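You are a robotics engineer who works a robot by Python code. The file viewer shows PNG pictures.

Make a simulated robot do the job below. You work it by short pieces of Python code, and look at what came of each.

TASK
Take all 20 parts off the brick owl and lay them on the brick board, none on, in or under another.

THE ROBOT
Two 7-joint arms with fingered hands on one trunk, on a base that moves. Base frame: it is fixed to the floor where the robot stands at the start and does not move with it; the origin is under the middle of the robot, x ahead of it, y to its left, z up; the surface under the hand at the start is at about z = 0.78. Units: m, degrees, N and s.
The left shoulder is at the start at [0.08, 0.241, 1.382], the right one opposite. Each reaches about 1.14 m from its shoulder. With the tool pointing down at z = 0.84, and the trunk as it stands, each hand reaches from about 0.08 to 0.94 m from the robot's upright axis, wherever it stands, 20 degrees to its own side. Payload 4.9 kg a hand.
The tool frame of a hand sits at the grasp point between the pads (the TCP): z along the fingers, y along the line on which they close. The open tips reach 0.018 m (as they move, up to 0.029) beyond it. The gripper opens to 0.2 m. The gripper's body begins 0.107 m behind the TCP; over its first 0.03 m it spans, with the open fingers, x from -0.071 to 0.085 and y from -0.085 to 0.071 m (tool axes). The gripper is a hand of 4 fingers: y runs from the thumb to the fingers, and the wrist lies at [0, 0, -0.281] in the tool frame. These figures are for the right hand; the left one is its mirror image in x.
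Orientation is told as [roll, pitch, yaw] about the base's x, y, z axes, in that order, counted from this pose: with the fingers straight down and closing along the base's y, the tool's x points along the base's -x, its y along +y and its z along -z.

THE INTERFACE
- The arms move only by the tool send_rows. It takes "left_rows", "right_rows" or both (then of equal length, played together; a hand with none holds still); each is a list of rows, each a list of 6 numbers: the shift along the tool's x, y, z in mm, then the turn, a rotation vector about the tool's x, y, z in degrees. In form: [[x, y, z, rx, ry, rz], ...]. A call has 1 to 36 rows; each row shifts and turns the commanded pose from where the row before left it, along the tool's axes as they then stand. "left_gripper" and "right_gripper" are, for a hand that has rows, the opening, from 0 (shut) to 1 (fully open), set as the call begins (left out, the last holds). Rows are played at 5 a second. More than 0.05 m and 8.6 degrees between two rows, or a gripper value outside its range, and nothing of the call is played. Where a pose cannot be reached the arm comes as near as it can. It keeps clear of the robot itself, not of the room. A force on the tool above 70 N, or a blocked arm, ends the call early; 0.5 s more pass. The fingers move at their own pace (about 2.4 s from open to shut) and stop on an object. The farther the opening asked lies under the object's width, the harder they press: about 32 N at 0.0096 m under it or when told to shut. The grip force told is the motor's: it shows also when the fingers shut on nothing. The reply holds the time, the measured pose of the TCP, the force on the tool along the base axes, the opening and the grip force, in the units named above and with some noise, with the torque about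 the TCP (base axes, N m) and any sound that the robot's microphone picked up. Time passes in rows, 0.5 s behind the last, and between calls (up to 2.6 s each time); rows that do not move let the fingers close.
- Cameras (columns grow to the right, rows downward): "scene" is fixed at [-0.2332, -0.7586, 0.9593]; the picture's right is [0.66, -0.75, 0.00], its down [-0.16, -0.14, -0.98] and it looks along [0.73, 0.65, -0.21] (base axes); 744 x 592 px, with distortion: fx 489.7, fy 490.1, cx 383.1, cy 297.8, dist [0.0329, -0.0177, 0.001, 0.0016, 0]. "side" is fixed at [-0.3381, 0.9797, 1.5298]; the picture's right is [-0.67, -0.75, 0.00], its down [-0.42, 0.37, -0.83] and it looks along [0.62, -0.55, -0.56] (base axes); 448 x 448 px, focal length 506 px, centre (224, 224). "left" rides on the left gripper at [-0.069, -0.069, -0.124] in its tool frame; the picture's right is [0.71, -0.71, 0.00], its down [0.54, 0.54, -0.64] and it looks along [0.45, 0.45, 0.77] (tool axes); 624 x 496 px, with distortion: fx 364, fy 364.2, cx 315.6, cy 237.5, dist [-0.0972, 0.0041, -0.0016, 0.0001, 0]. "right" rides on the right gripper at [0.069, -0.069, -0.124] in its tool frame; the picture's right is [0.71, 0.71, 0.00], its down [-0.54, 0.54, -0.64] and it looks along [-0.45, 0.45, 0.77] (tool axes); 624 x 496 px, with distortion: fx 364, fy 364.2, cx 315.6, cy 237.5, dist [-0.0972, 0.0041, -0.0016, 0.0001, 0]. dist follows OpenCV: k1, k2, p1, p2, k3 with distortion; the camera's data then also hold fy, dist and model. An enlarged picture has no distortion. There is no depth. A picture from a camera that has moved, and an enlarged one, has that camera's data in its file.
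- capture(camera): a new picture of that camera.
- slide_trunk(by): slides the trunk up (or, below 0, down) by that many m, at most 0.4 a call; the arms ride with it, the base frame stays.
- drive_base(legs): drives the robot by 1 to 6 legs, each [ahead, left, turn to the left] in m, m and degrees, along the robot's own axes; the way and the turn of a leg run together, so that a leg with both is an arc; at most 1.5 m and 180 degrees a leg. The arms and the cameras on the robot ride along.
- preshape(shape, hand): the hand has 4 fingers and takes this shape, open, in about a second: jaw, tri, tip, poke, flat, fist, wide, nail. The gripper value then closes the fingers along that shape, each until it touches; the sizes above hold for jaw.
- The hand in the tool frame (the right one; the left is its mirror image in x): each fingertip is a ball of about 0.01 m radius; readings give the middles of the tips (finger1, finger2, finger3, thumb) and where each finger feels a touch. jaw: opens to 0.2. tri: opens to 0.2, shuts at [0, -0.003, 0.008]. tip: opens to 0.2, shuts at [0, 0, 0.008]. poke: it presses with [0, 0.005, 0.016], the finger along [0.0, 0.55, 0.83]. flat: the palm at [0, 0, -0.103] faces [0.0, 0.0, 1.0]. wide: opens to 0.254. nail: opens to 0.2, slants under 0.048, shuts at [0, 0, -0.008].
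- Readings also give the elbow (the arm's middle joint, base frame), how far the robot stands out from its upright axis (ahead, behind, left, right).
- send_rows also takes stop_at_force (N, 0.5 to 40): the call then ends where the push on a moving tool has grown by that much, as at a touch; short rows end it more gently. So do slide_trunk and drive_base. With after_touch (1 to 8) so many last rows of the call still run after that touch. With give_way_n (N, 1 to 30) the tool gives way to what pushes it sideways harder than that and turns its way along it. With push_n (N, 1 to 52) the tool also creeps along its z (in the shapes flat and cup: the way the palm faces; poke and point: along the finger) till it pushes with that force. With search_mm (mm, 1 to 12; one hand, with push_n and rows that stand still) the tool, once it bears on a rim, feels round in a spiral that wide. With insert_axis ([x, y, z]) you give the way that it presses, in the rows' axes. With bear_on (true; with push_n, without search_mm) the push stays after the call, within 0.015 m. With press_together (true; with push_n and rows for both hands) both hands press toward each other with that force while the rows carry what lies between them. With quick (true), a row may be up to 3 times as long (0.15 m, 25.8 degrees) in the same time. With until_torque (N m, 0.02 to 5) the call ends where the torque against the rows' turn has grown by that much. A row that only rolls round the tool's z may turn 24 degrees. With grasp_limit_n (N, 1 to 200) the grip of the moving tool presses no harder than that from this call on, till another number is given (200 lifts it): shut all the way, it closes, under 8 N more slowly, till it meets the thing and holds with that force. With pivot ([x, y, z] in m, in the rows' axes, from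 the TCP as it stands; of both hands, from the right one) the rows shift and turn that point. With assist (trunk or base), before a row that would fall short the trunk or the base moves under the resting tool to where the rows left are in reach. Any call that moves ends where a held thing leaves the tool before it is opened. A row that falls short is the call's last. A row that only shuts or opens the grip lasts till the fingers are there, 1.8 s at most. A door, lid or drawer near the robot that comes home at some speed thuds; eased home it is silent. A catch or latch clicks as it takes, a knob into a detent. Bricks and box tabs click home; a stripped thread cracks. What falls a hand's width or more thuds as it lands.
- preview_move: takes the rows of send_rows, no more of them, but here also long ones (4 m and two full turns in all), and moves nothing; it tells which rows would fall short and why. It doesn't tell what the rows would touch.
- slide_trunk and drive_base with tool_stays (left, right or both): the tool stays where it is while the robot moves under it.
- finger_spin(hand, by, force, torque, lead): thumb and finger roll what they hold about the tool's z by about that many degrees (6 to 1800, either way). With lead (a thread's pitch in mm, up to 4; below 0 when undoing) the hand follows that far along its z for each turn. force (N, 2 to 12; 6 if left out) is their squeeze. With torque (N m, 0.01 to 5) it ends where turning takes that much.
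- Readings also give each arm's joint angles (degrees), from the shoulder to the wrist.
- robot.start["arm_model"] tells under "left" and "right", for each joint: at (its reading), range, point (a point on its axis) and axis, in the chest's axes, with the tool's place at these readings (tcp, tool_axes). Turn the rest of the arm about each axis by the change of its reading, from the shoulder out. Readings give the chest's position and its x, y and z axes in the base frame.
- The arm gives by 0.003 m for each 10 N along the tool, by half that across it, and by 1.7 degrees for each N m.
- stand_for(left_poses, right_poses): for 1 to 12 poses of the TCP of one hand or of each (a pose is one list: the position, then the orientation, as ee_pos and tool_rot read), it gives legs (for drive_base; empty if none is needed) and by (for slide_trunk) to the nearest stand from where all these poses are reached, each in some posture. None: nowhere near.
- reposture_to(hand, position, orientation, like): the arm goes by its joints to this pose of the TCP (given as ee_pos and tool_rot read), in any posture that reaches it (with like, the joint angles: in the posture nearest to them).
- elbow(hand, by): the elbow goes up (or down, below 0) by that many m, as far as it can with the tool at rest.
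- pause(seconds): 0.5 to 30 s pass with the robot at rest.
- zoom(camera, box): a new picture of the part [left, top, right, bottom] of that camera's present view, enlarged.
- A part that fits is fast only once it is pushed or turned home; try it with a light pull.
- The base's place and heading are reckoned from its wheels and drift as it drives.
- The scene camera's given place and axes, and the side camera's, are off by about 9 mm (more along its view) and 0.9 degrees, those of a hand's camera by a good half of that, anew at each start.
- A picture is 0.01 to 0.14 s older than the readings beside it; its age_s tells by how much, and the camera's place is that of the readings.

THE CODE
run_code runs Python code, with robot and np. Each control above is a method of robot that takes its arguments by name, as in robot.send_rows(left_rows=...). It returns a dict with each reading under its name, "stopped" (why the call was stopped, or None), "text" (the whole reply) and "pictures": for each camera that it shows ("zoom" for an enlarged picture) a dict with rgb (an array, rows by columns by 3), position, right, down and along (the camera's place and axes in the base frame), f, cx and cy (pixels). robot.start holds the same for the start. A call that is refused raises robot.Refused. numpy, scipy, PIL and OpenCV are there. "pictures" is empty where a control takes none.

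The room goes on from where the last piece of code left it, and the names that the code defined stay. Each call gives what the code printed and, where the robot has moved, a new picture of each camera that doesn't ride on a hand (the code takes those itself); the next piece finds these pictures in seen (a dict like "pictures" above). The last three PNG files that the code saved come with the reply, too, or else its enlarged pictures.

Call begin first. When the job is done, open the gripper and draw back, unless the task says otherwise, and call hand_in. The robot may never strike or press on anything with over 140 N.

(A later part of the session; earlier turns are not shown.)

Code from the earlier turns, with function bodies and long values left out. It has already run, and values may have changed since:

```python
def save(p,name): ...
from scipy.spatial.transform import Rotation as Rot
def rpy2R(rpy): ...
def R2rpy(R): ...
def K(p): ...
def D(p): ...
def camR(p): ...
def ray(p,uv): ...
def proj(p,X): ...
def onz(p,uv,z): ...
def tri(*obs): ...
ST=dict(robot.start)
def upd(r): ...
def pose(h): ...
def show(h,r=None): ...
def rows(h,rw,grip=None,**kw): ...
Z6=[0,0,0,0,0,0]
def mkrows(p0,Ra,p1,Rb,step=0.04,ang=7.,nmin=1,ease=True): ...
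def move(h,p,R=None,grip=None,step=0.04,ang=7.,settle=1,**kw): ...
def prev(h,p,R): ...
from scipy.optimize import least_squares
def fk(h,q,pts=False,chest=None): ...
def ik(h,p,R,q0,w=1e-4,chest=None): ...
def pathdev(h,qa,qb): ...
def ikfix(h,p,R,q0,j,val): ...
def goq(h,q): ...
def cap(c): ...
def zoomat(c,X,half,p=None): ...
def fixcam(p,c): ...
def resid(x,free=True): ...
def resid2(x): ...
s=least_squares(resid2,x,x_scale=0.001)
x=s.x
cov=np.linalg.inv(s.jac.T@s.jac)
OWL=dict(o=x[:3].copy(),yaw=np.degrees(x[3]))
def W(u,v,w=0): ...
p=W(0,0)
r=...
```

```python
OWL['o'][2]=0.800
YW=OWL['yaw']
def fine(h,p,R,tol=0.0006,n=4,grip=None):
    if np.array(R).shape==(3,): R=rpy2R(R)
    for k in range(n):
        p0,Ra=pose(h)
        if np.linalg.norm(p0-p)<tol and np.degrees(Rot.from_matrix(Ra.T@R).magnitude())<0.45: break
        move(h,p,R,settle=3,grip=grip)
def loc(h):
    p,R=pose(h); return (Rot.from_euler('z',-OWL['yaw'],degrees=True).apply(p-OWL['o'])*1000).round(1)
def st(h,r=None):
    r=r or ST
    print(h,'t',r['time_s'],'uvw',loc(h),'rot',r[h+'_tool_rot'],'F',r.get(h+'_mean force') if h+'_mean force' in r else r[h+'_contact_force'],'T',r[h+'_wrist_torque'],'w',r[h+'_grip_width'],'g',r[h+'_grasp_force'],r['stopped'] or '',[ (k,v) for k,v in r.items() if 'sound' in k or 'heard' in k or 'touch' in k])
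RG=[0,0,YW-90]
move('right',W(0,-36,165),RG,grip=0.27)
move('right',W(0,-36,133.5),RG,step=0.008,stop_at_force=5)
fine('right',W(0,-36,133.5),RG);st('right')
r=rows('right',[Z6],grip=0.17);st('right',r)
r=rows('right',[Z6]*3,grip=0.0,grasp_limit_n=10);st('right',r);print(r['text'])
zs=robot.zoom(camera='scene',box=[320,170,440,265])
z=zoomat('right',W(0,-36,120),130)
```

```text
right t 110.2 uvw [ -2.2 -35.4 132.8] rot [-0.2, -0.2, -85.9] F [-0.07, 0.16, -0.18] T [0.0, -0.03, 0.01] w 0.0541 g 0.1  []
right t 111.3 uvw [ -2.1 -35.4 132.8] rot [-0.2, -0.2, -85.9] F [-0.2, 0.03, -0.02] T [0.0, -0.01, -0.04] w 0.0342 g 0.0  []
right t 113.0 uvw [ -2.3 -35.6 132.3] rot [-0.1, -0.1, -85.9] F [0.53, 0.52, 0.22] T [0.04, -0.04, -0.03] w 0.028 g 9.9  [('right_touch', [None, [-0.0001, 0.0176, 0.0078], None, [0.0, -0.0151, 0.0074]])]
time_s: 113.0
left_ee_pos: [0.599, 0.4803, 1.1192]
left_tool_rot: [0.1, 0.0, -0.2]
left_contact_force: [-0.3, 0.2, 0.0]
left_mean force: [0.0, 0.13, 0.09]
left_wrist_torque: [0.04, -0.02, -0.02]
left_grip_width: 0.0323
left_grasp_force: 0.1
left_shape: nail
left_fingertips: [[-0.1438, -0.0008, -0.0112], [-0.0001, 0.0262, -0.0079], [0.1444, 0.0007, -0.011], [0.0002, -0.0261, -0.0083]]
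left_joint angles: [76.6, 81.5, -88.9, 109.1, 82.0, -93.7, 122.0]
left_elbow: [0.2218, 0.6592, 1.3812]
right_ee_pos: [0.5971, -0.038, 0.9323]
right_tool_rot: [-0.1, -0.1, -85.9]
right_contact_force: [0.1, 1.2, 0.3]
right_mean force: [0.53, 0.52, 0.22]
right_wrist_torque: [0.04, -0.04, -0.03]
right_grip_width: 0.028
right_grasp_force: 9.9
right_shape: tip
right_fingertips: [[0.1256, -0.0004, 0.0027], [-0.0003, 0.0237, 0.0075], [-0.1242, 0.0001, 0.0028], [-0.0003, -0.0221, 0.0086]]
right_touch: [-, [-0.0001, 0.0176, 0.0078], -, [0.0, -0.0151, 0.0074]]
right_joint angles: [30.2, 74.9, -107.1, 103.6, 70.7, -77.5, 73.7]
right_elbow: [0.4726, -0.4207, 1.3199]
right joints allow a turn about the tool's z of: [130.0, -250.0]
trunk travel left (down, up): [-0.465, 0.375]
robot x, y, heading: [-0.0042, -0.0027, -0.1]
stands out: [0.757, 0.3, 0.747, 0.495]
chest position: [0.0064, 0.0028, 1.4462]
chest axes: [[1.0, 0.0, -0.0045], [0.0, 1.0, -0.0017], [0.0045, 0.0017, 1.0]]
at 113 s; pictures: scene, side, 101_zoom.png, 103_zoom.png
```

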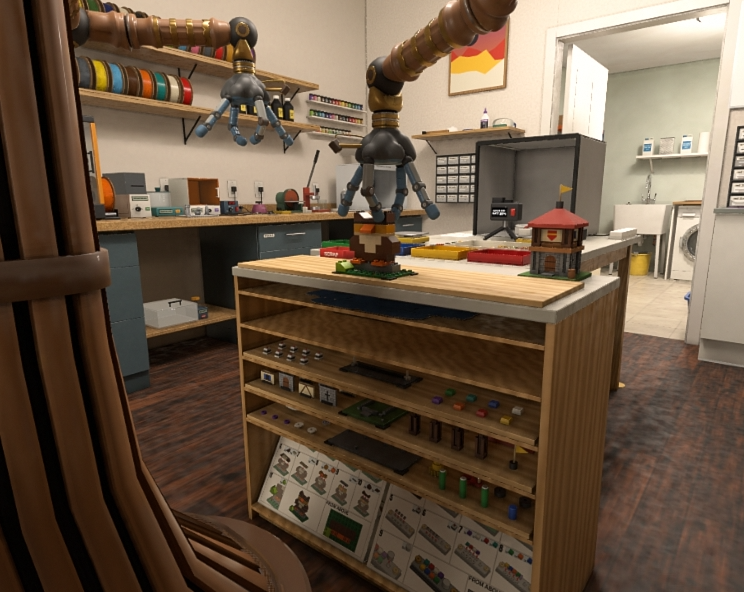

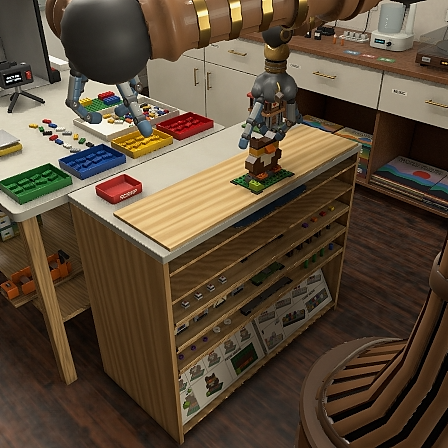

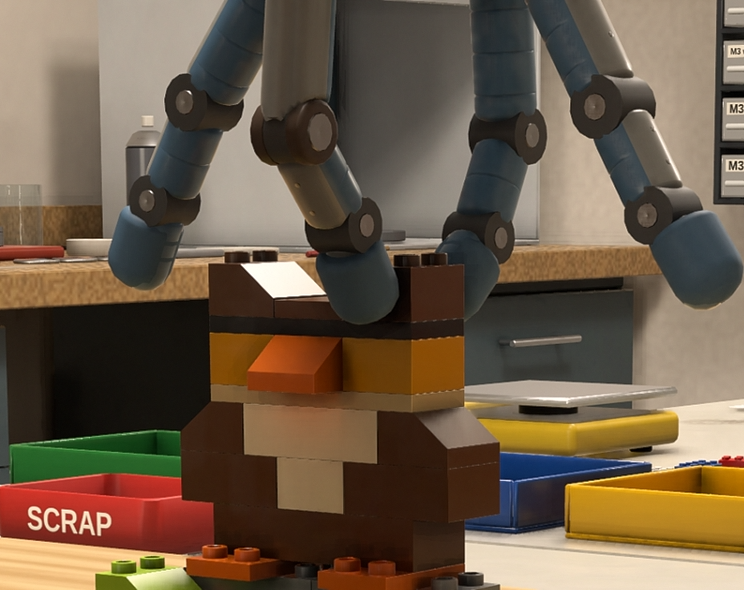

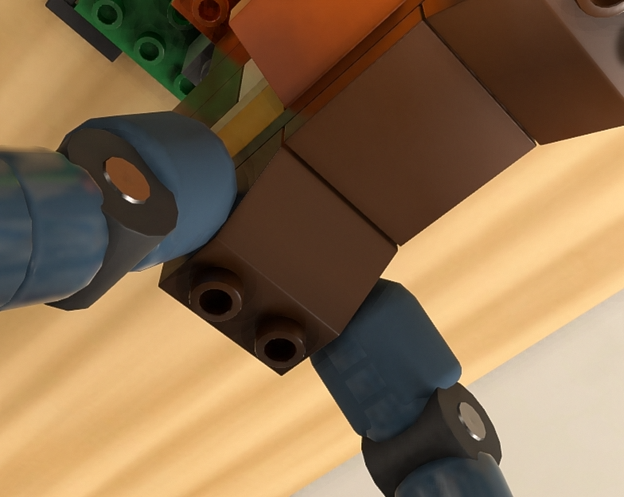

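```python
r=rows('right',[Z6]*3,grip=0.0,grasp_limit_n=25);st('right',r);print(r['right_fingertips'])
for k in range(10):
    r=rows('right',[[0,0,-1,0,0,0],Z6,Z6]);st('right',r)
    extra=[l for l in r['text'].split('\n') if not l.split(':')[0] in r]
    if extra: print(extra)
    if k>1 and abs(r['right_mean force'][2])<1.0: break
    if r['stopped']: break
zs=robot.zoom(camera='scene',box=[320,170,440,265])
```

```text
right t 113.8 uvw [ -0.2 -35.3 132. ] rot [-0.2, -0.2, -85.9] F [0.01, 0.26, -0.14] T [-0.01, 0.02, -0.01] w 0.0274 g 25.0  [('right_touch', [None, [-0.0005, 0.0175, 0.0076], None, [0.0003, -0.0155, 0.0058]])]
[[0.1158, 0.0005, 0.0066], [0.0, 0.0231, 0.0086], [-0.1283, -0.0004, 0.0014], [0.0007, -0.0208, 0.0081]]
right t 114.5 uvw [ -1.5 -35.8 133.4] rot [-0.2, -0.2, -85.9] F [0.22, 0.24, -0.24] T [0.03, 0.02, 0.01] w 0.0274 g 25.0  [('right_touch', [None, [0.0005, 0.017, 0.0079], None, [0.0002, -0.0152, 0.0072]])]
right t 115.2 uvw [ -1.6 -35.1 134.7] rot [-0.2, -0.2, -85.9] F [-0.26, -0.05, -0.58] T [0.02, 0.02, 0.0] w 0.0273 g 25.6  [('right_touch', [None, [-0.0006, 0.0173, 0.0085], None, [0.0008, -0.0147, 0.0071]])]
right t 115.9 uvw [ -0.7 -35.3 135.8] rot [-0.2, -0.2, -85.9] F [0.44, 0.24, -2.15] T [0.02, 0.01, 0.0] w 0.0273 g 25.0  [('right_touch', [None, [0.0, 0.0169, 0.008], None, [0.0002, -0.0156, 0.0073]])]
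right t 116.6 uvw [ -1.4 -35.6 135.8] rot [-0.1, -0.2, -85.9] F [-0.5, 0.4, -2.26] T [-0.01, 0.01, 0.0] w 0.0273 g 24.7  [('right_touch', [None, [0.0002, 0.017, 0.0085], None, [-0.0001, -0.0149, 0.0065]])]
right t 117.3 uvw [ -2.8 -36.4 137.4] rot [-0.2, -0.2, -85.9] F [0.46, 0.33, -2.02] T [-0.01, 0.01, -0.01] w 0.0273 g 25.2  [('right_touch', [None, [0.0, 0.0173, 0.0077], None, [-0.0002, -0.0153, 0.0075]])]
right t 118.0 uvw [ -2.9 -36.4 137.4] rot [-0.2, -0.2, -85.9] F [0.06, -0.54, -1.33] T [-0.01, 0.03, 0.03] w 0.0273 g 25.4  [('right_touch', [None, [-0.0003, 0.0176, 0.0072], None, [-0.0005, -0.015, 0.0076]])]
right t 118.7 uvw [ -2.5 -37.  138.8] rot [-0.1, -0.2, -85.9] F [0.32, 0.11, -1.83] T [-0.04, -0.04, -0.02] w 0.0277 g 25.2  [('right_touch', [None, [-0.0001, 0.0166, 0.0082], None, [-0.0002, -0.0136, 0.0065]])]
right t 119.4 uvw [ -1.3 -35.5 138. ] rot [-0.1, -0.2, -85.9] F [0.55, 0.04, -2.05] T [-0.05, -0.02, -0.03] w 0.0277 g 25.4  [('right_touch', [None, [-0.0004, 0.0163, 0.0081], None, [-0.0004, -0.0141, 0.0065]])]
right t 120.1 uvw [ -0.4 -36.4 140.1] rot [-0.1, -0.2, -85.9] F [-0.47, -0.17, -2.0] T [-0.07, -0.01, -0.03] w 0.0274 g 24.9  [('right_touch', [None, [-0.0004, 0.0181, 0.0076], None, [-0.0004, -0.0144, 0.007]])]
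right t 120.8 uvw [ -0.9 -37.4 142.6] rot [-0.1, -0.2, -85.9] F [0.19, -0.1, -1.85] T [-0.06, -0.04, -0.01] w 0.0274 g 25.2  [('right_touch', [None, [0.0009, 0.0174, 0.0083], None, [0.0002, -0.0141, 0.0073]])]
at 121 s; pictures: scene, side, 116_zoom.png
```

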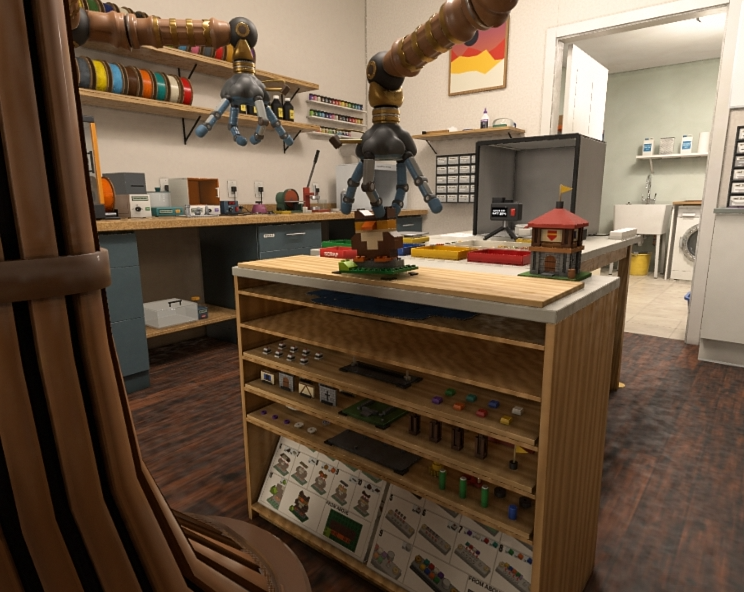

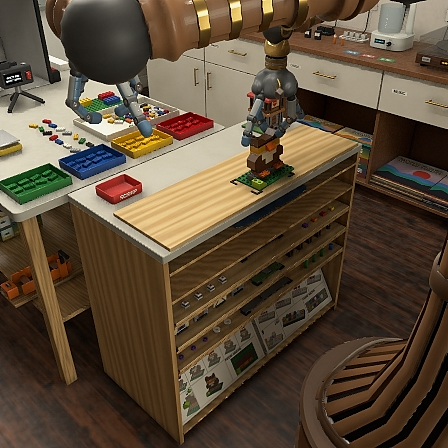

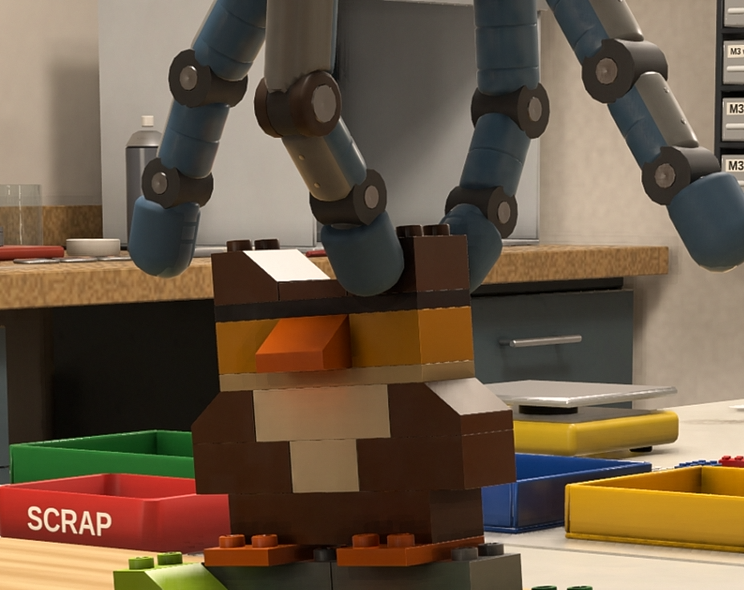

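```python
zs=robot.zoom(camera='scene',box=[310,190,440,293])
zd=robot.zoom(camera='side',box=[220,115,310,205])
z=zoomat('right',W(0,0,20),200)
```

```text
at 121 s; pictures: 118_zoom.png, 119_zoom.png, 121_zoom.png
```

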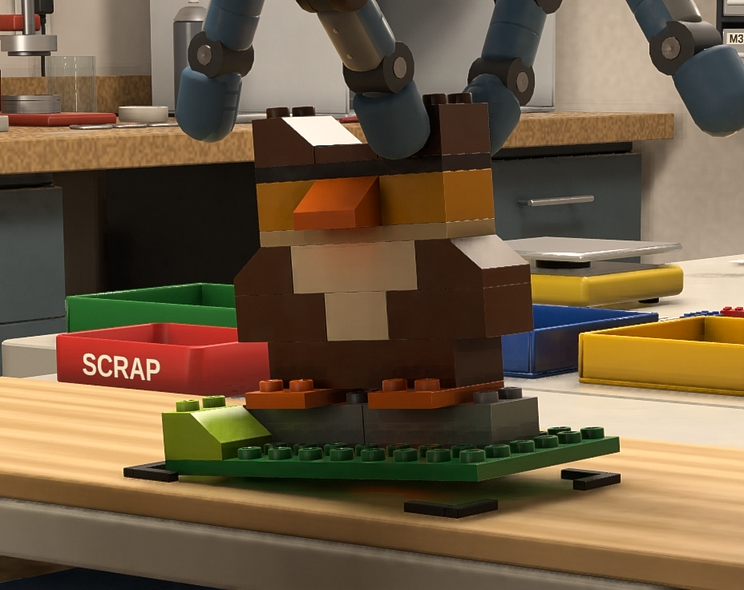

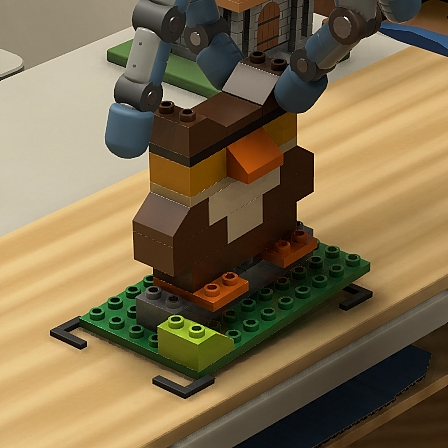

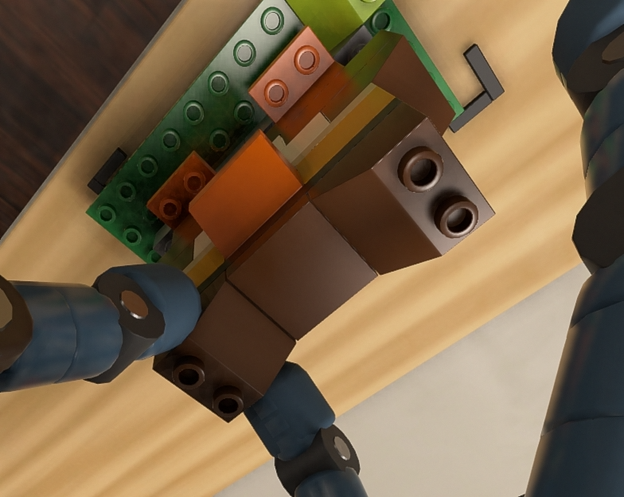

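```python
for k in range(11):
    r=rows('right',[[0,0,1,0,0,0],Z6,Z6]);st('right',r)
    if r['right_mean force'][2]>4 or r['stopped']: break
zs=robot.zoom(camera='scene',box=[310,190,440,293])
zd=robot.zoom(camera='side',box=[220,115,310,205])
```

```text
right t 121.5 uvw [ -1.7 -36.9 140.1] rot [-0.1, -0.3, -85.9] F [0.13, 0.02, -1.68] T [-0.07, -0.06, 0.01] w 0.0274 g 24.8  [('right_touch', [None, [0.0008, 0.0171, 0.0078], None, [-0.0002, -0.0141, 0.0071]])]
right t 122.2 uvw [ -1.7 -36.9 140.2] rot [-0.1, -0.2, -85.9] F [-0.08, -0.17, -2.31] T [-0.04, -0.04, -0.02] w 0.0274 g 25.2  [('right_touch', [None, [0.0003, 0.0167, 0.0066], None, [0.0003, -0.0131, 0.0067]])]
right t 122.9 uvw [ -1.6 -36.6 139.7] rot [-0.1, -0.2, -85.9] F [0.15, -0.23, -1.37] T [-0.07, -0.02, 0.03] w 0.0274 g 24.8  [('right_touch', [None, [-0.0005, 0.0168, 0.0083], None, [-0.0003, -0.013, 0.0068]])]
right t 123.7 uvw [ -1.2 -35.7 139.8] rot [-0.1, -0.2, -85.9] F [-0.03, -0.01, -1.42] T [-0.04, -0.03, 0.0] w 0.0274 g 24.6  [('right_touch', [None, [0.0, 0.0171, 0.0085], None, [-0.0003, -0.0144, 0.0067]])]
right t 124.5 uvw [ -1.  -36.4 136. ] rot [-0.2, -0.2, -85.9] F [0.07, -0.26, -1.13] T [-0.01, -0.02, 0.01] w 0.0274 g 25.4  [('right_touch', [None, [0.0, 0.0169, 0.0077], None, [-0.0004, -0.014, 0.0075]])]
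right t 125.3 uvw [ -0.9 -36.2 137.2] rot [-0.1, -0.2, -85.9] F [0.07, -0.94, -0.77] T [-0.07, -0.02, 0.0] w 0.0274 g 25.1  [('right_touch', [None, [0.0, 0.0167, 0.0078], None, [0.0002, -0.0137, 0.0073]])]
right t 126.0 uvw [ -1.6 -37.6 136.5] rot [-0.1, -0.2, -85.9] F [0.12, -1.11, -0.4] T [-0.03, 0.0, -0.01] w 0.0274 g 24.9  [('right_touch', [None, [-0.0001, 0.017, 0.0077], None, [-0.0001, -0.014, 0.0071]])]
right t 126.7 uvw [ -1.7 -36.9 135. ] rot [-0.1, -0.2, -85.9] F [-0.44, -1.89, 1.36] T [-0.06, -0.02, -0.03] w 0.0274 g 24.9  [('right_touch', [None, [-0.0006, 0.0166, 0.0087], None, [-0.0003, -0.0136, 0.007]])]
right t 127.6 uvw [ -1.5 -36.9 134.9] rot [-0.1, -0.2, -85.9] F [-0.71, -2.08, 1.77] T [-0.01, -0.01, -0.08] w 0.0275 g 24.7  [('right_touch', [None, [0.0001, 0.0168, 0.0082], None, [0.0003, -0.0141, 0.0074]])]
right t 128.3 uvw [ -1.2 -37.2 134.7] rot [-0.1, -0.2, -85.9] F [-0.44, -2.43, 4.56] T [0.0, -0.06, -0.03] w 0.0277 g 24.9  [('right_touch', [None, [-0.0001, 0.0168, 0.0079], None, [0.0009, -0.0135, 0.0073]])]
at 128 s; pictures: scene, side, 132_zoom.png, 133_zoom.png
```

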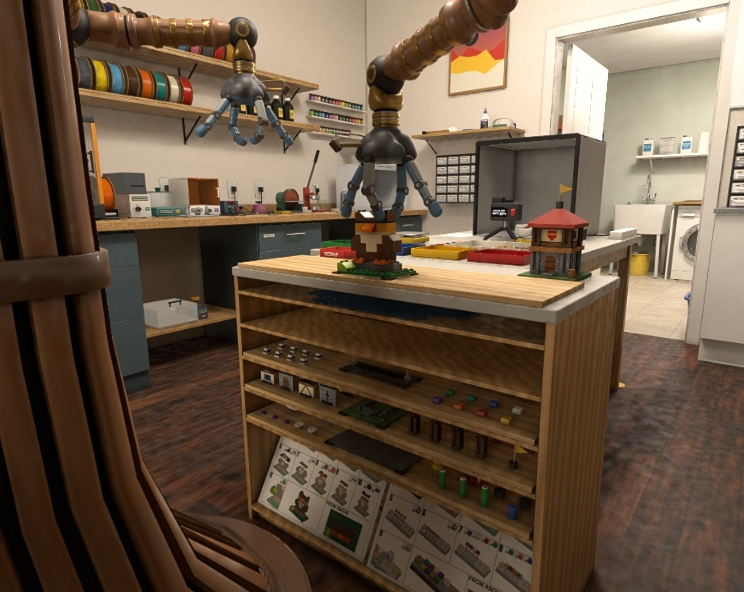

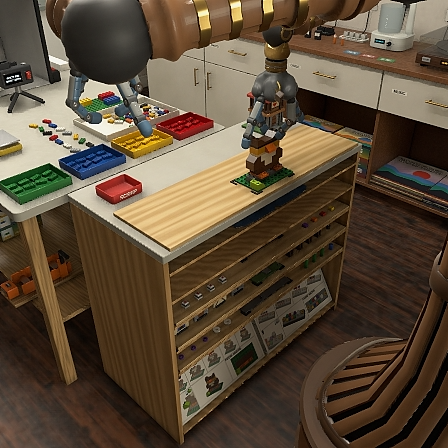

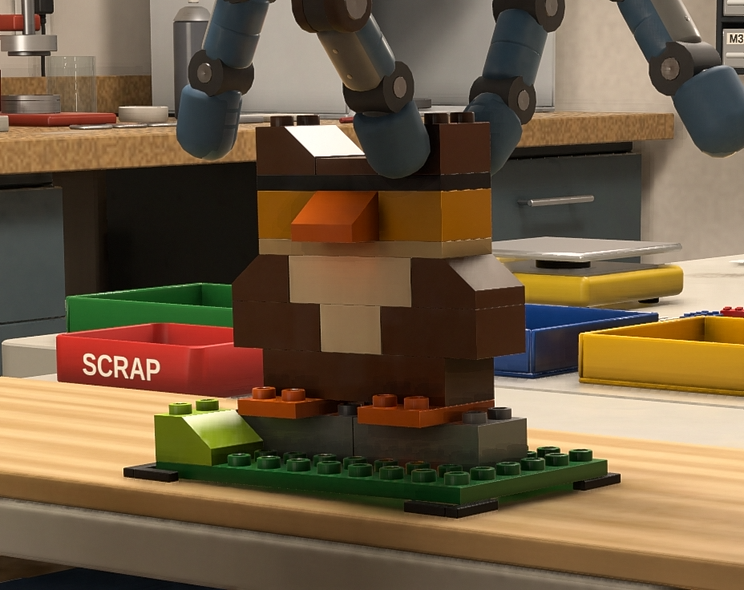

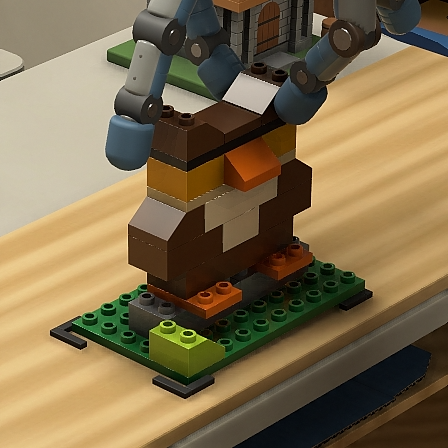

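```python
r=rows('right',[[0,0,-2,0,0,0],Z6,Z6]);st('right',r)
for k in range(4):
    r=rows('right',[[1,0,0,0,0,0],Z6,Z6]);st('right',r)
for k in range(4):
    r=rows('right',[[0,0,1,0,0,0],Z6,Z6]);st('right',r)
    if r['right_mean force'][2]>3 or r['stopped']: break
zs=robot.zoom(camera='scene',box=[310,190,440,293])
zd=robot.zoom(camera='side',box=[220,115,310,205])
```

```text
right t 129.0 uvw [ -1.5 -36.9 134.9] rot [-0.1, -0.2, -85.9] F [-0.62, -2.4, 2.83] T [-0.02, -0.02, -0.04] w 0.0277 g 25.2  [('right_touch', [None, [0.0004, 0.0174, 0.0081], None, [-0.0009, -0.0138, 0.0064]])]
right t 129.8 uvw [ -0.9 -36.1 135.2] rot [-0.1, -0.2, -85.9] F [-0.88, -3.39, 2.72] T [-0.06, 0.0, -0.05] w 0.0276 g 24.9  [('right_touch', [None, [0.0002, 0.0171, 0.0079], None, [0.0001, -0.014, 0.0065]])]
right t 130.6 uvw [ -1.2 -33.7 135.2] rot [-0.1, -0.2, -85.9] F [1.16, -1.92, 1.28] T [-0.03, -0.06, -0.04] w 0.0275 g 25.0  [('right_touch', [None, [-0.0004, 0.0171, 0.0075], None, [-0.0008, -0.0133, 0.0063]])]
right t 131.3 uvw [ -1.4 -33.6 135.5] rot [-0.1, -0.2, -85.9] F [1.09, -2.53, 2.03] T [-0.07, -0.04, -0.07] w 0.0275 g 24.7  [('right_touch', [None, [0.0001, 0.0172, 0.0085], None, [-0.0006, -0.0143, 0.0078]])]
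right t 132.0 uvw [ -0.8 -31.3 135.2] rot [-0.1, -0.2, -85.9] F [0.29, -1.97, 0.98] T [-0.01, -0.06, 0.0] w 0.0275 g 24.6  [('right_touch', [None, [0.0013, 0.0176, 0.008], None, [0.0006, -0.0138, 0.0073]])]
right t 132.7 uvw [ -1.2 -32.6 134.9] rot [-0.1, -0.2, -85.9] F [1.1, -2.27, 0.65] T [-0.01, -0.01, -0.04] w 0.0275 g 24.8  [('right_touch', [None, [0.0006, 0.0172, 0.0074], None, [-0.0002, -0.0143, 0.0066]])]
right t 133.4 uvw [ -1.5 -33.  132.3] rot [-0.1, -0.2, -85.9] F [-0.4, -2.79, 1.83] T [-0.01, -0.05, -0.01] w 0.0276 g 25.0  [('right_touch', [None, [-0.0002, 0.0171, 0.008], None, [-0.0003, -0.0142, 0.0066]])]
right t 134.1 uvw [ -0.7 -33.3 132.9] rot [-0.1, -0.2, -85.9] F [-0.15, -3.84, 2.98] T [0.0, -0.07, 0.0] w 0.0276 g 24.3  [('right_touch', [None, [0.0009, 0.0175, 0.008], None, [-0.0008, -0.0135, 0.0073]])]
right t 134.8 uvw [ -0.7 -33.2 133. ] rot [-0.1, -0.2, -85.9] F [0.2, -3.44, 3.15] T [0.0, -0.04, 0.02] w 0.0276 g 25.5  [('right_touch', [None, [-0.0003, 0.0177, 0.0077], None, [0.0, -0.0148, 0.007]])]
at 135 s; pictures: scene, side, 144_zoom.png, 145_zoom.png
```

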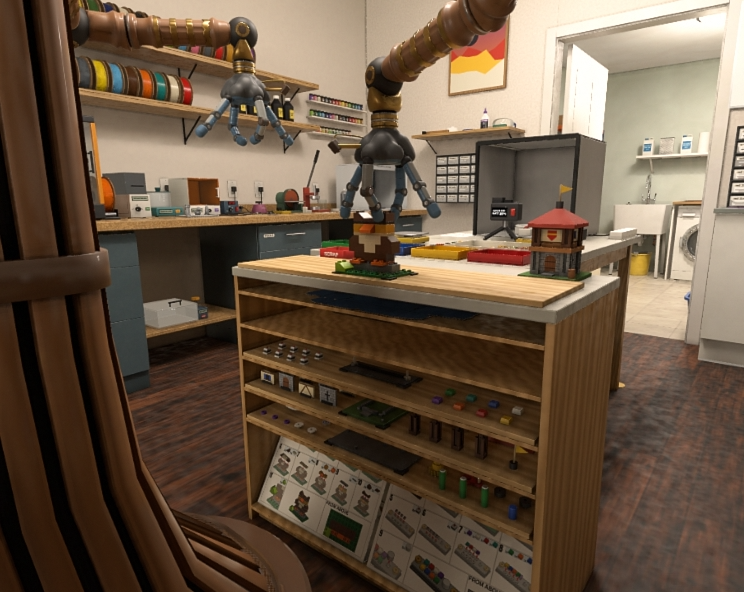

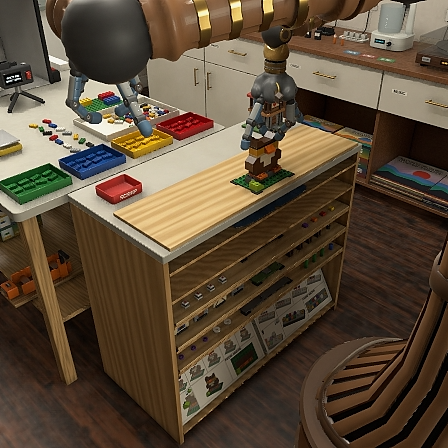

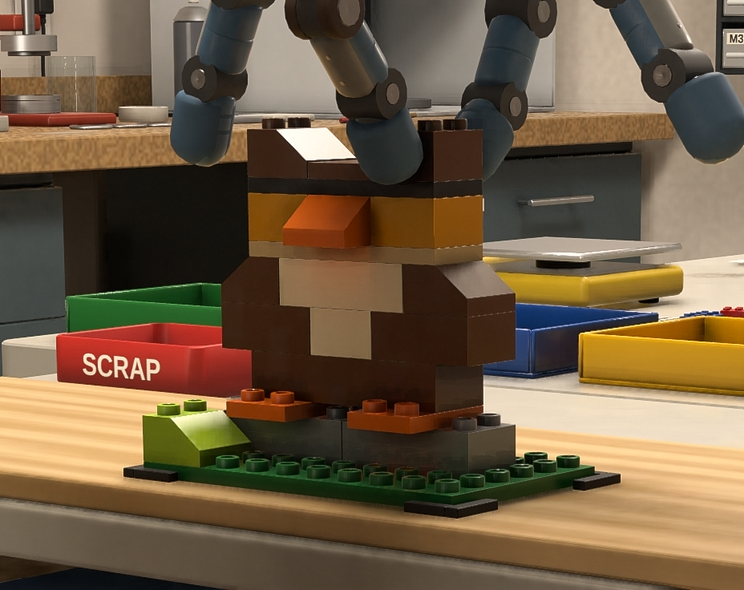

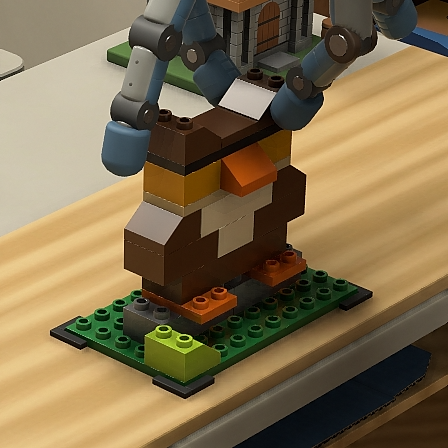

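```python
RO=lambda: Rot.from_euler('z',-OWL['yaw'],degrees=True)
def st(h,r=None):
    r=r or ST
    F=np.array(r.get(h+'_mean force',r[h+'_contact_force']));T=np.array(r[h+'_wrist_torque'])
    ft=np.array(r[h+'_fingertips'])[[1,3]]*1000
    extra=[l for l in r['text'].split('\n') if not l.split(':')[0] in r or 'sound' in l or 'heard' in l]
    print(h[0],r['time_s'],'uvw',loc(h),'rot',r[h+'_tool_rot'],'F',RO().apply(F).round(1),'T',RO().apply(T).round(2),'w',r[h+'_grip_width'],'g',r[h+'_grasp_force'],'tips',ft[:,1:].round(1).tolist(),extra or '')
    return RO().apply(F),RO().apply(T)
r=rows('right',[[-2,0,0,0,0,0],Z6,Z6]);st('right',r)
r=rows('right',[[0,0,1.5,0,0,0],Z6,Z6]);st('right',r)
for k in range(6):
    r=rows('right',[[0,0,0,-1,0,0],Z6,Z6],pivot=[0,-0.0148,0.0178]);F,T=st('right',r)
    if r['stopped'] or abs(T[1])>0.5: break
zs=robot.zoom(camera='scene',box=[310,190,440,293])
zd=robot.zoom(camera='side',box=[220,115,310,205])
```

```text
r 135.5 uvw [ -0.6 -34.2 132.3] rot [-0.1, -0.2, -85.9] F [ 0.8 -2.6  3.5] T [ 0.01 -0.03 -0.02] w 0.0276 g 24.9 tips [[24.1, 8.1], [-20.8, 8.1]] 
r 136.2 uvw [ -0.7 -34.1 132.1] rot [0.0, -0.2, -85.9] F [ 0.4 -3.6  4.7] T [-0.01 -0.05  0.03] w 0.0276 g 25.1 tips [[24.1, 8.1], [-20.8, 8.1]] 
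r 136.9 uvw [ -0.9 -34.1 132.1] rot [0.9, 0.0, -86.0] F [-0.3 -3.5  5.6] T [-0.02  0.06  0.01] w 0.0273 g 24.7 tips [[24.1, 8.1], [-20.8, 8.1]] 
r 137.6 uvw [ -1.1 -34.2 132.1] rot [1.8, 0.3, -85.9] F [-1.4 -3.8  5.4] T [-0.    0.12  0.  ] w 0.0272 g 25.4 tips [[24.1, 8.1], [-20.8, 8.1]] 
r 138.3 uvw [ -2.5 -33.8 131.4] rot [2.8, 0.1, -86.0] F [ 0.2 -2.5  4.2] T [-0.    0.1  -0.03] w 0.0272 g 25.1 tips [[24.1, 8.1], [-20.5, 7.2]] 
r 139.0 uvw [ -3.  -33.9 131.2] rot [3.6, 0.2, -86.0] F [ 0.6 -2.5  4.1] T [0.01 0.08 0.01] w 0.0274 g 25.3 tips [[24.1, 8.1], [-20.2, 5.8]] 
r 139.7 uvw [ -4.3 -34.  131.3] rot [4.7, -0.1, -86.0] F [ 0.4 -1.9  3.4] T [ 0.01  0.16 -0.02] w 0.0275 g 25.0 tips [[24.1, 8.1], [-20.2, 5.8]] 
r 140.5 uvw [ -4.8 -34.1 131.3] rot [5.4, 0.0, -86.0] F [ 0.1 -0.2  2.5] T [0.02 0.21 0.03] w 0.0274 g 25.2 tips [[24.1, 8.1], [-20.2, 5.8]]
at 141 s; pictures: scene, side, 155_zoom.png, 156_zoom.png
```

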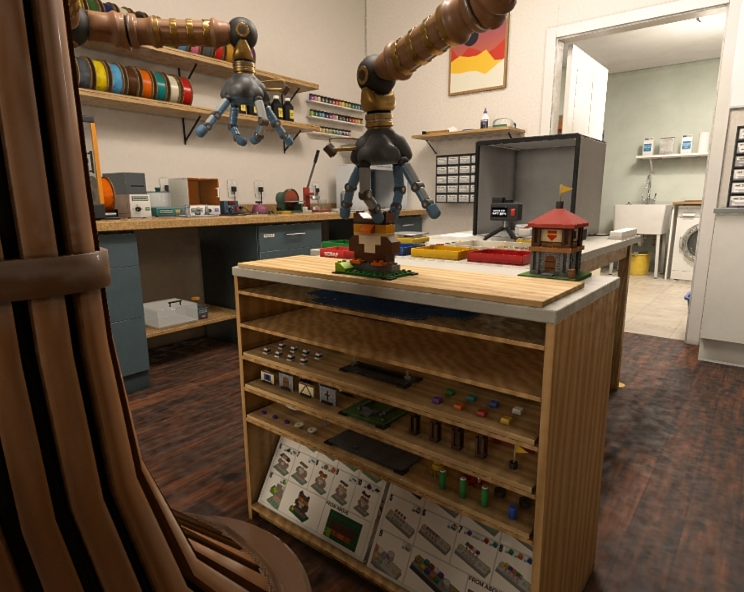

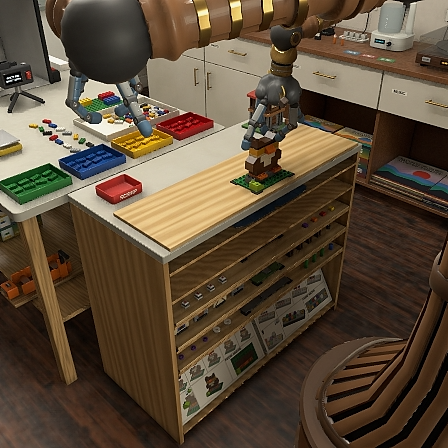

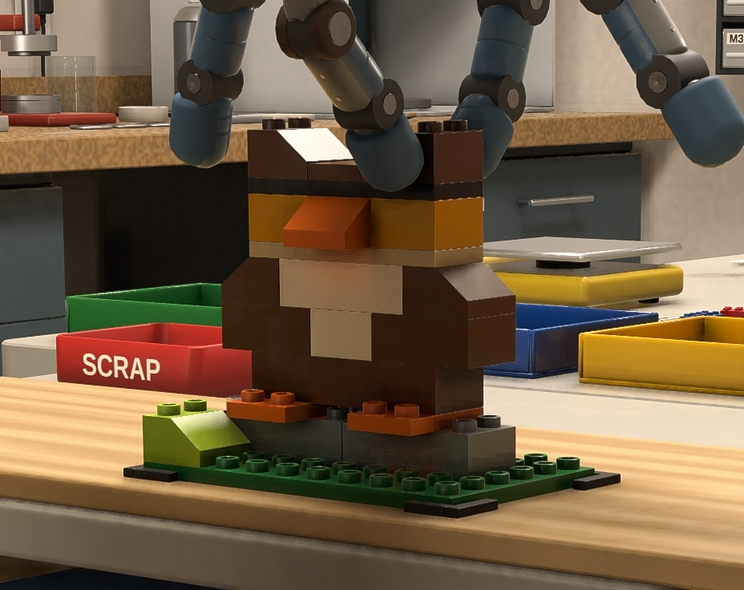

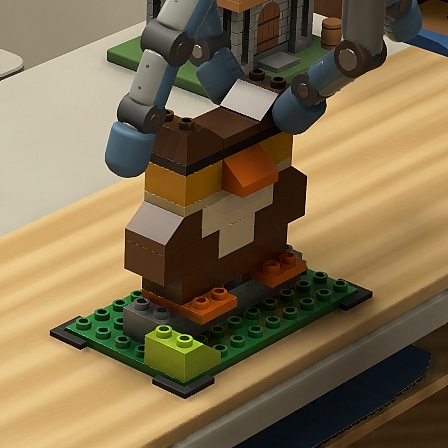

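```python
r=rows('right',[[0,0,2,0,0,0],Z6,Z6]);st('right',r)
for k in range(8):
    r=rows('right',[[0,0,0.3,-1,0,0],Z6,Z6],pivot=[0,-0.0148,0.0178]);F,T=st('right',r); print('   ',r.get('right_touch'))
    if r['stopped'] or abs(T[1])>0.5 or abs(T[1])<0.08: break
zs=robot.zoom(camera='scene',box=[310,190,440,293])
zd=robot.zoom(camera='side',box=[220,115,310,205])
```

```text
r 141.2 uvw [ -4.5 -34.1 131. ] rot [5.5, 0.0, -86.1] F [ 0.  -1.3  6.5] T [ 0.01  0.19 -0.02] w 0.0274 g 25.0 tips [[24.1, 8.1], [-20.2, 5.8]] 
r 141.9 uvw [ -4.8 -34.  130.9] rot [6.6, 0.3, -86.1] F [-1.3 -1.7  7.3] T [ 0.    0.21 -0.03] w 0.0275 g 25.0 tips [[24.1, 8.1], [-20.2, 5.8]] 
    [None, [0.0002, 0.018, 0.0074], None, [-0.0008, -0.0129, 0.0066]]
r 142.6 uvw [ -4.  -34.6 131.3] rot [7.5, 0.2, -86.1] F [-0.8 -1.2  7.7] T [-0.02  0.29  0.  ] w 0.0275 g 25.0 tips [[24.1, 8.1], [-20.2, 5.8]] ['heard: pop']
    [None, [0.0006, 0.0181, 0.0083], None, [0.0001, -0.0132, 0.0076]]
r 143.4 uvw [ -4.3 -34.6 131.5] rot [8.6, 0.4, -86.2] F [-0.4 -1.5  7.7] T [-0.01  0.26 -0.02] w 0.0275 g 25.2 tips [[24.1, 8.1], [-20.2, 5.8]] 
    [None, [-0.0001, 0.0178, 0.0084], None, [0.0001, -0.0128, 0.0074]]
r 144.1 uvw [ -4.5 -34.4 131.5] rot [9.5, 0.1, -86.2] F [-0.7 -3.3  9.7] T [-0.    0.29  0.01] w 0.0275 g 24.9 tips [[24.1, 8.1], [-20.2, 5.8]] 
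    [None, [0.0001, 0.0183, 0.0074], None, [0.0004, -0.0135, 0.008]]
r 144.8 uvw [ -4.9 -33.6 130.4] rot [10.5, -0.1, -86.2] F [-0.8 -2.8 10. ] T [-0.05  0.26  0.  ] w 0.028 g 25.2 tips [[24.1, 8.1], [-20.2, 5.8]] 
    [None, [0.0007, 0.0184, 0.0086], None, [0.0002, -0.0133, 0.0068]]
r 145.7 uvw [ -5.  -33.7 130.6] rot [11.4, 0.1, -86.1] F [-1.6 -2.7 10.8] T [0.02 0.33 0.04] w 0.0277 g 25.1 tips [[24.1, 8.1], [-20.2, 5.8]] 
    [None, [-0.0002, 0.0176, 0.0081], None, [-0.0005, -0.0136, 0.0069]]
r 146.4 uvw [ -5.4 -33.6 130.7] rot [12.6, 0.1, -86.0] F [-1.8 -1.9 10.8] T [-0.04  0.3  -0.01] w 0.0277 g 25.2 tips [[24.1, 8.1], [-20.2, 5.8]] 
    [None, [0.0004, 0.018, 0.0085], None, [0.0002, -0.0141, 0.0075]]
r 147.1 uvw [ -5.6 -33.9 132.8] rot [13.5, 0.2, -86.1] F [-1.9 -2.3 10.6] T [-0.01  0.25  0.01] w 0.0276 g 25.2 tips [[24.1, 8.1], [-20.2, 5.8]] 
    [None, [0.0004, 0.0179, 0.0085], None, [-0.0004, -0.0136, 0.0073]]
at 147 s; pictures: scene, side, 167_zoom.png, 168_zoom.png
```

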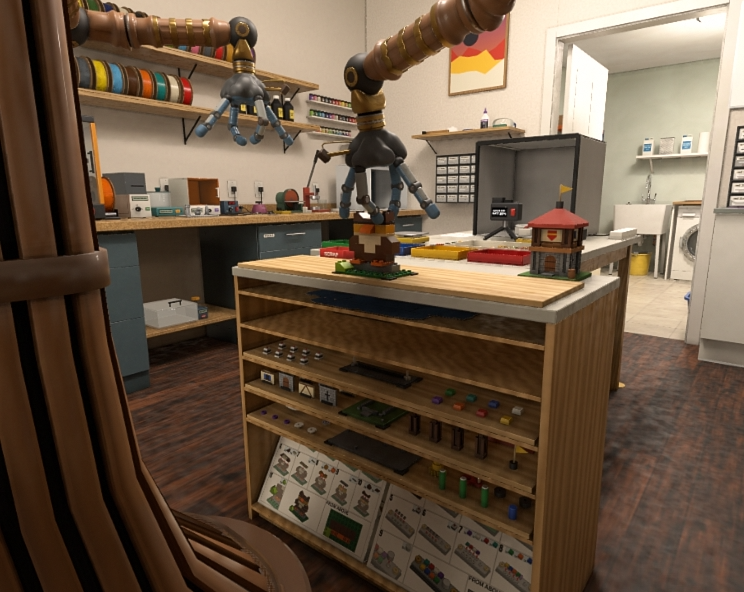

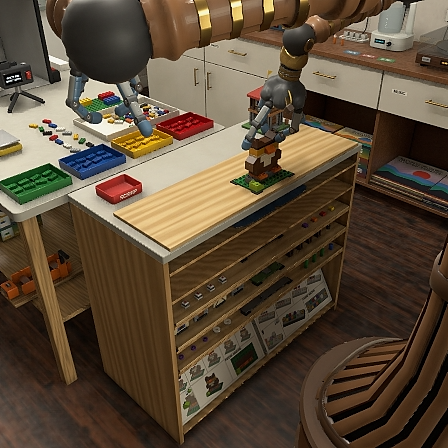

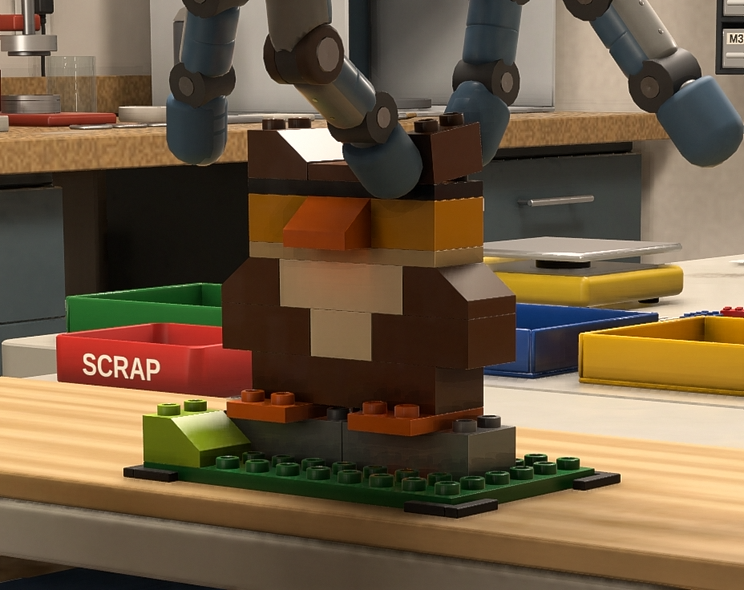

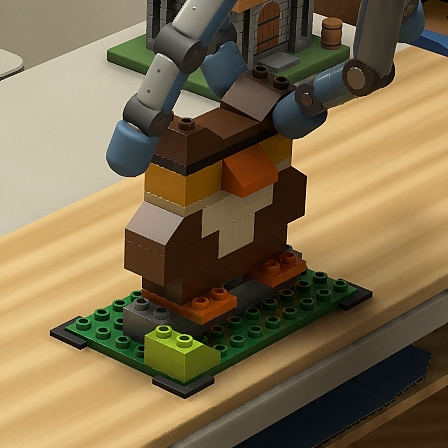

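```python
def wrow(h,d,rv=(0,0,0)):
    "row from an owl-frame shift (mm) and turn (deg)"
    p,R=pose(h); A=R.T@RO().inv().as_matrix()
    return list(A@np.array(d,float))+list(A@np.array(rv,float))
for k in range(8):
    r=rows('right',[wrow('right',[0,0,1.5]),Z6,Z6]);F,T=st('right',r)
    if F[2]<-1.3 or r['stopped']: break
zs=robot.zoom(camera='scene',box=[310,190,440,293])
zd=robot.zoom(camera='side',box=[220,115,310,205])
```

```text
r 147.8 uvw [ -4.6 -33.6 132.8] rot [13.7, 0.1, -86.1] F [ 0.1 -0.9  8.7] T [-0.03  0.17  0.02] w 0.0276 g 24.7 tips [[24.1, 8.1], [-20.1, 6.9]] 
r 148.5 uvw [ -4.4 -33.6 133.3] rot [13.7, 0.1, -86.1] F [-1.1 -1.3  7.7] T [0.02 0.15 0.03] w 0.0277 g 24.9 tips [[23.8, 8.3], [-21.4, 6.6]] 
r 149.2 uvw [ -4.9 -34.4 134.6] rot [13.7, 0.1, -86.1] F [ 0.2 -1.2  5.7] T [-0.    0.11  0.  ] w 0.0278 g 25.5 tips [[22.7, 6.8], [-22.1, 7.8]] 
r 149.9 uvw [ -4.1 -35.  135.7] rot [13.8, 0.1, -86.1] F [ 0.8 -0.1  2.5] T [-0.    0.08  0.  ] w 0.0279 g 24.9 tips [[22.7, 6.8], [-22.1, 7.8]] 
r 150.6 uvw [ -6.9 -33.6 136.1] rot [13.8, 0.1, -86.1] F [ 0.3 -0.9  0.6] T [ 0.02  0.04 -0.03] w 0.0279 g 25.4 tips [[21.7, 5.7], [-23.1, 8.3]] 
r 151.3 uvw [ -6.4 -34.4 136.4] rot [13.8, 0.1, -86.1] F [-0.1  0.  -1.3] T [0.   0.01 0.02] w 0.0281 g 25.1 tips [[21.7, 5.7], [-23.1, 8.3]]
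at 151 s; pictures: scene, side, 176_zoom.png, 177_zoom.png
```

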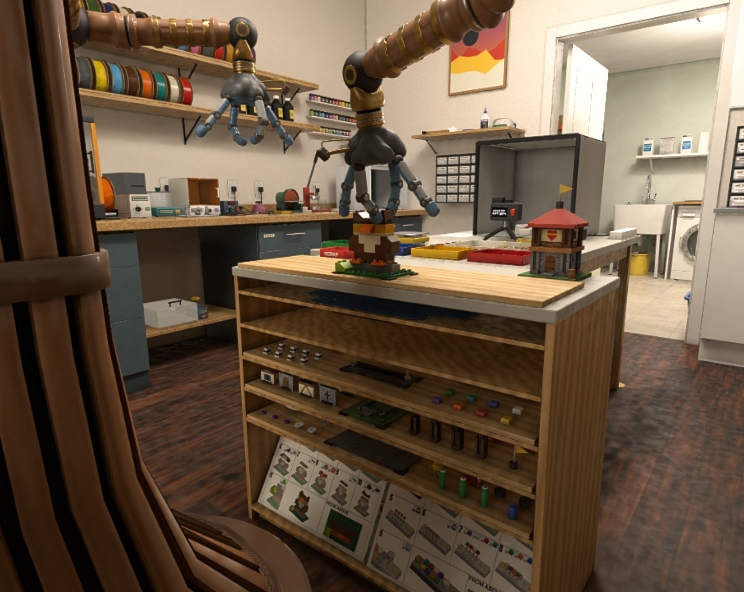

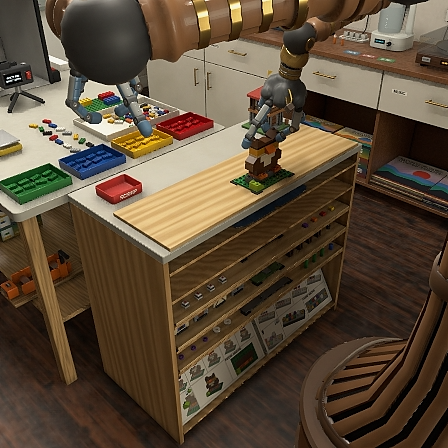

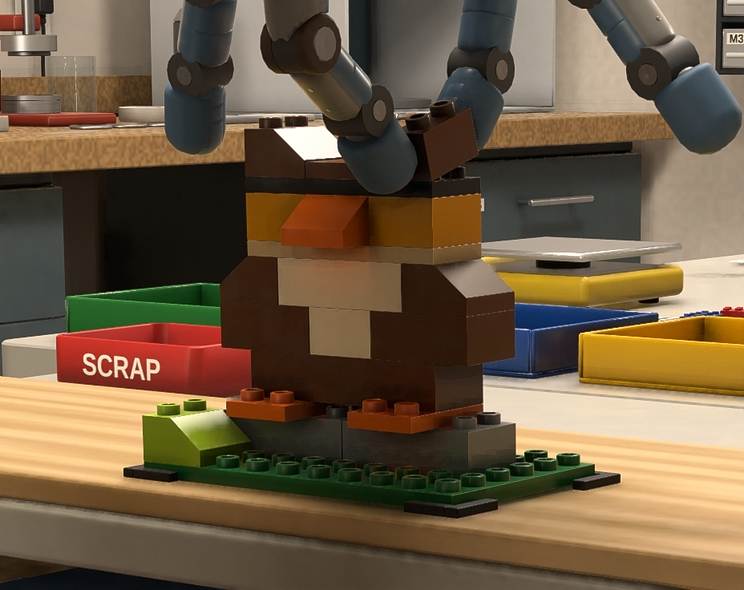

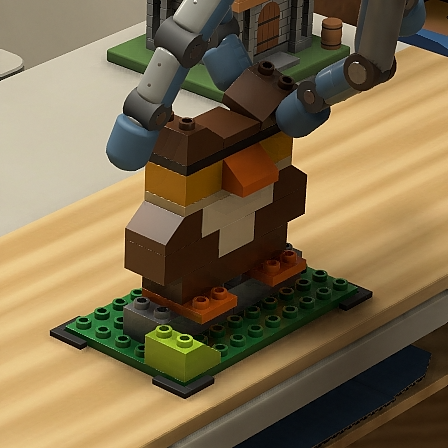

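```python
for k in range(5):
    r=rows('right',[[0,0,0,2,0,0],Z6,Z6],pivot=[0,0,0.017]);F,T=st('right',r)
    if F[2]<-1.8 or r['stopped']: break
for k in range(6):
    r=rows('right',[wrow('right',[0,0,1.5]),Z6,Z6]);F,T=st('right',r)
    if F[2]<-1.3 or r['stopped']: break
zs=robot.zoom(camera='scene',box=[310,190,440,293])
zd=robot.zoom(camera='side',box=[220,115,310,205])
```

```text
r 152.0 uvw [ -5.  -33.3 137.6] rot [11.9, 0.2, -86.2] F [ 0.3 -0.5 -0.5] T [-0.02 -0.02 -0.01] w 0.0281 g 24.7 tips [[21.7, 5.7], [-23.1, 8.3]] 
r 152.7 uvw [ -4.6 -33.3 137.8] rot [10.1, 0.0, -86.1] F [ 0.1 -1.2  0. ] T [-0.01 -0.04  0.  ] w 0.0281 g 25.2 tips [[22.1, 7.5], [-23.1, 8.3]] 
r 153.4 uvw [ -4.4 -33.1 138. ] rot [7.9, 0.2, -86.1] F [ 1.1 -0.7 -0.4] T [-0.02 -0.03  0.  ] w 0.0281 g 24.3 tips [[22.1, 7.5], [-22.3, 8.0]] 
r 154.1 uvw [ -3.7 -32.9 137.9] rot [5.9, 0.0, -86.0] F [-0.1 -1.5  0.3] T [-0.01  0.03 -0.01] w 0.0281 g 25.1 tips [[22.1, 7.5], [-22.3, 8.0]] 
r 154.8 uvw [ -2.7 -33.4 138.1] rot [3.9, 0.1, -86.0] F [-0.2 -0.7 -0. ] T [ 0.02 -0.02  0.  ] w 0.0277 g 24.6 tips [[22.1, 7.5], [-22.3, 8.0]] 
r 155.6 uvw [ -3.  -34.  137.9] rot [3.9, 0.1, -86.0] F [ 0.2 -0.5 -0. ] T [-0.02  0.01 -0.01] w 0.0279 g 25.6 tips [[22.0, 6.9], [-22.3, 8.0]] 
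r 156.3 uvw [ -4.4 -33.5 141.8] rot [3.9, 0.1, -86.0] F [-0.2  0.2 -0.2] T [ 0.01 -0.   -0.03] w 0.0279 g 25.6 tips [[23.3, 7.5], [-20.5, 7.3]] 
r 157.0 uvw [ -2.5 -34.1 142.2] rot [3.9, 0.1, -86.0] F [ 0.1 -0.  -0.2] T [-0.01  0.03  0.02] w 0.0279 g 25.0 tips [[23.3, 7.5], [-20.5, 7.3]] 
r 157.7 uvw [ -3.2 -33.3 143.7] rot [3.9, 0.1, -86.0] F [ 0.3 -0.4  0.2] T [ 0.    0.01 -0.01] w 0.0279 g 25.3 tips [[23.3, 7.5], [-20.5, 7.3]] 
r 158.4 uvw [ -3.7 -34.9 145.6] rot [3.9, 0.1, -86.0] F [ 0.1  0.2 -0.2] T [-0.03 -0.01  0.02] w 0.0279 g 25.3 tips [[23.3, 7.5], [-20.5, 7.3]] 
r 159.3 uvw [ -2.7 -35.  147.5] rot [3.9, 0.1, -86.0] F [-0.5 -0.1  0. ] T [0.02 0.02 0.01] w 0.0279 g 25.4 tips [[23.3, 7.5], [-20.5, 7.3]]
at 159 s; pictures: scene, side, 190_zoom.png, 191_zoom.png
```

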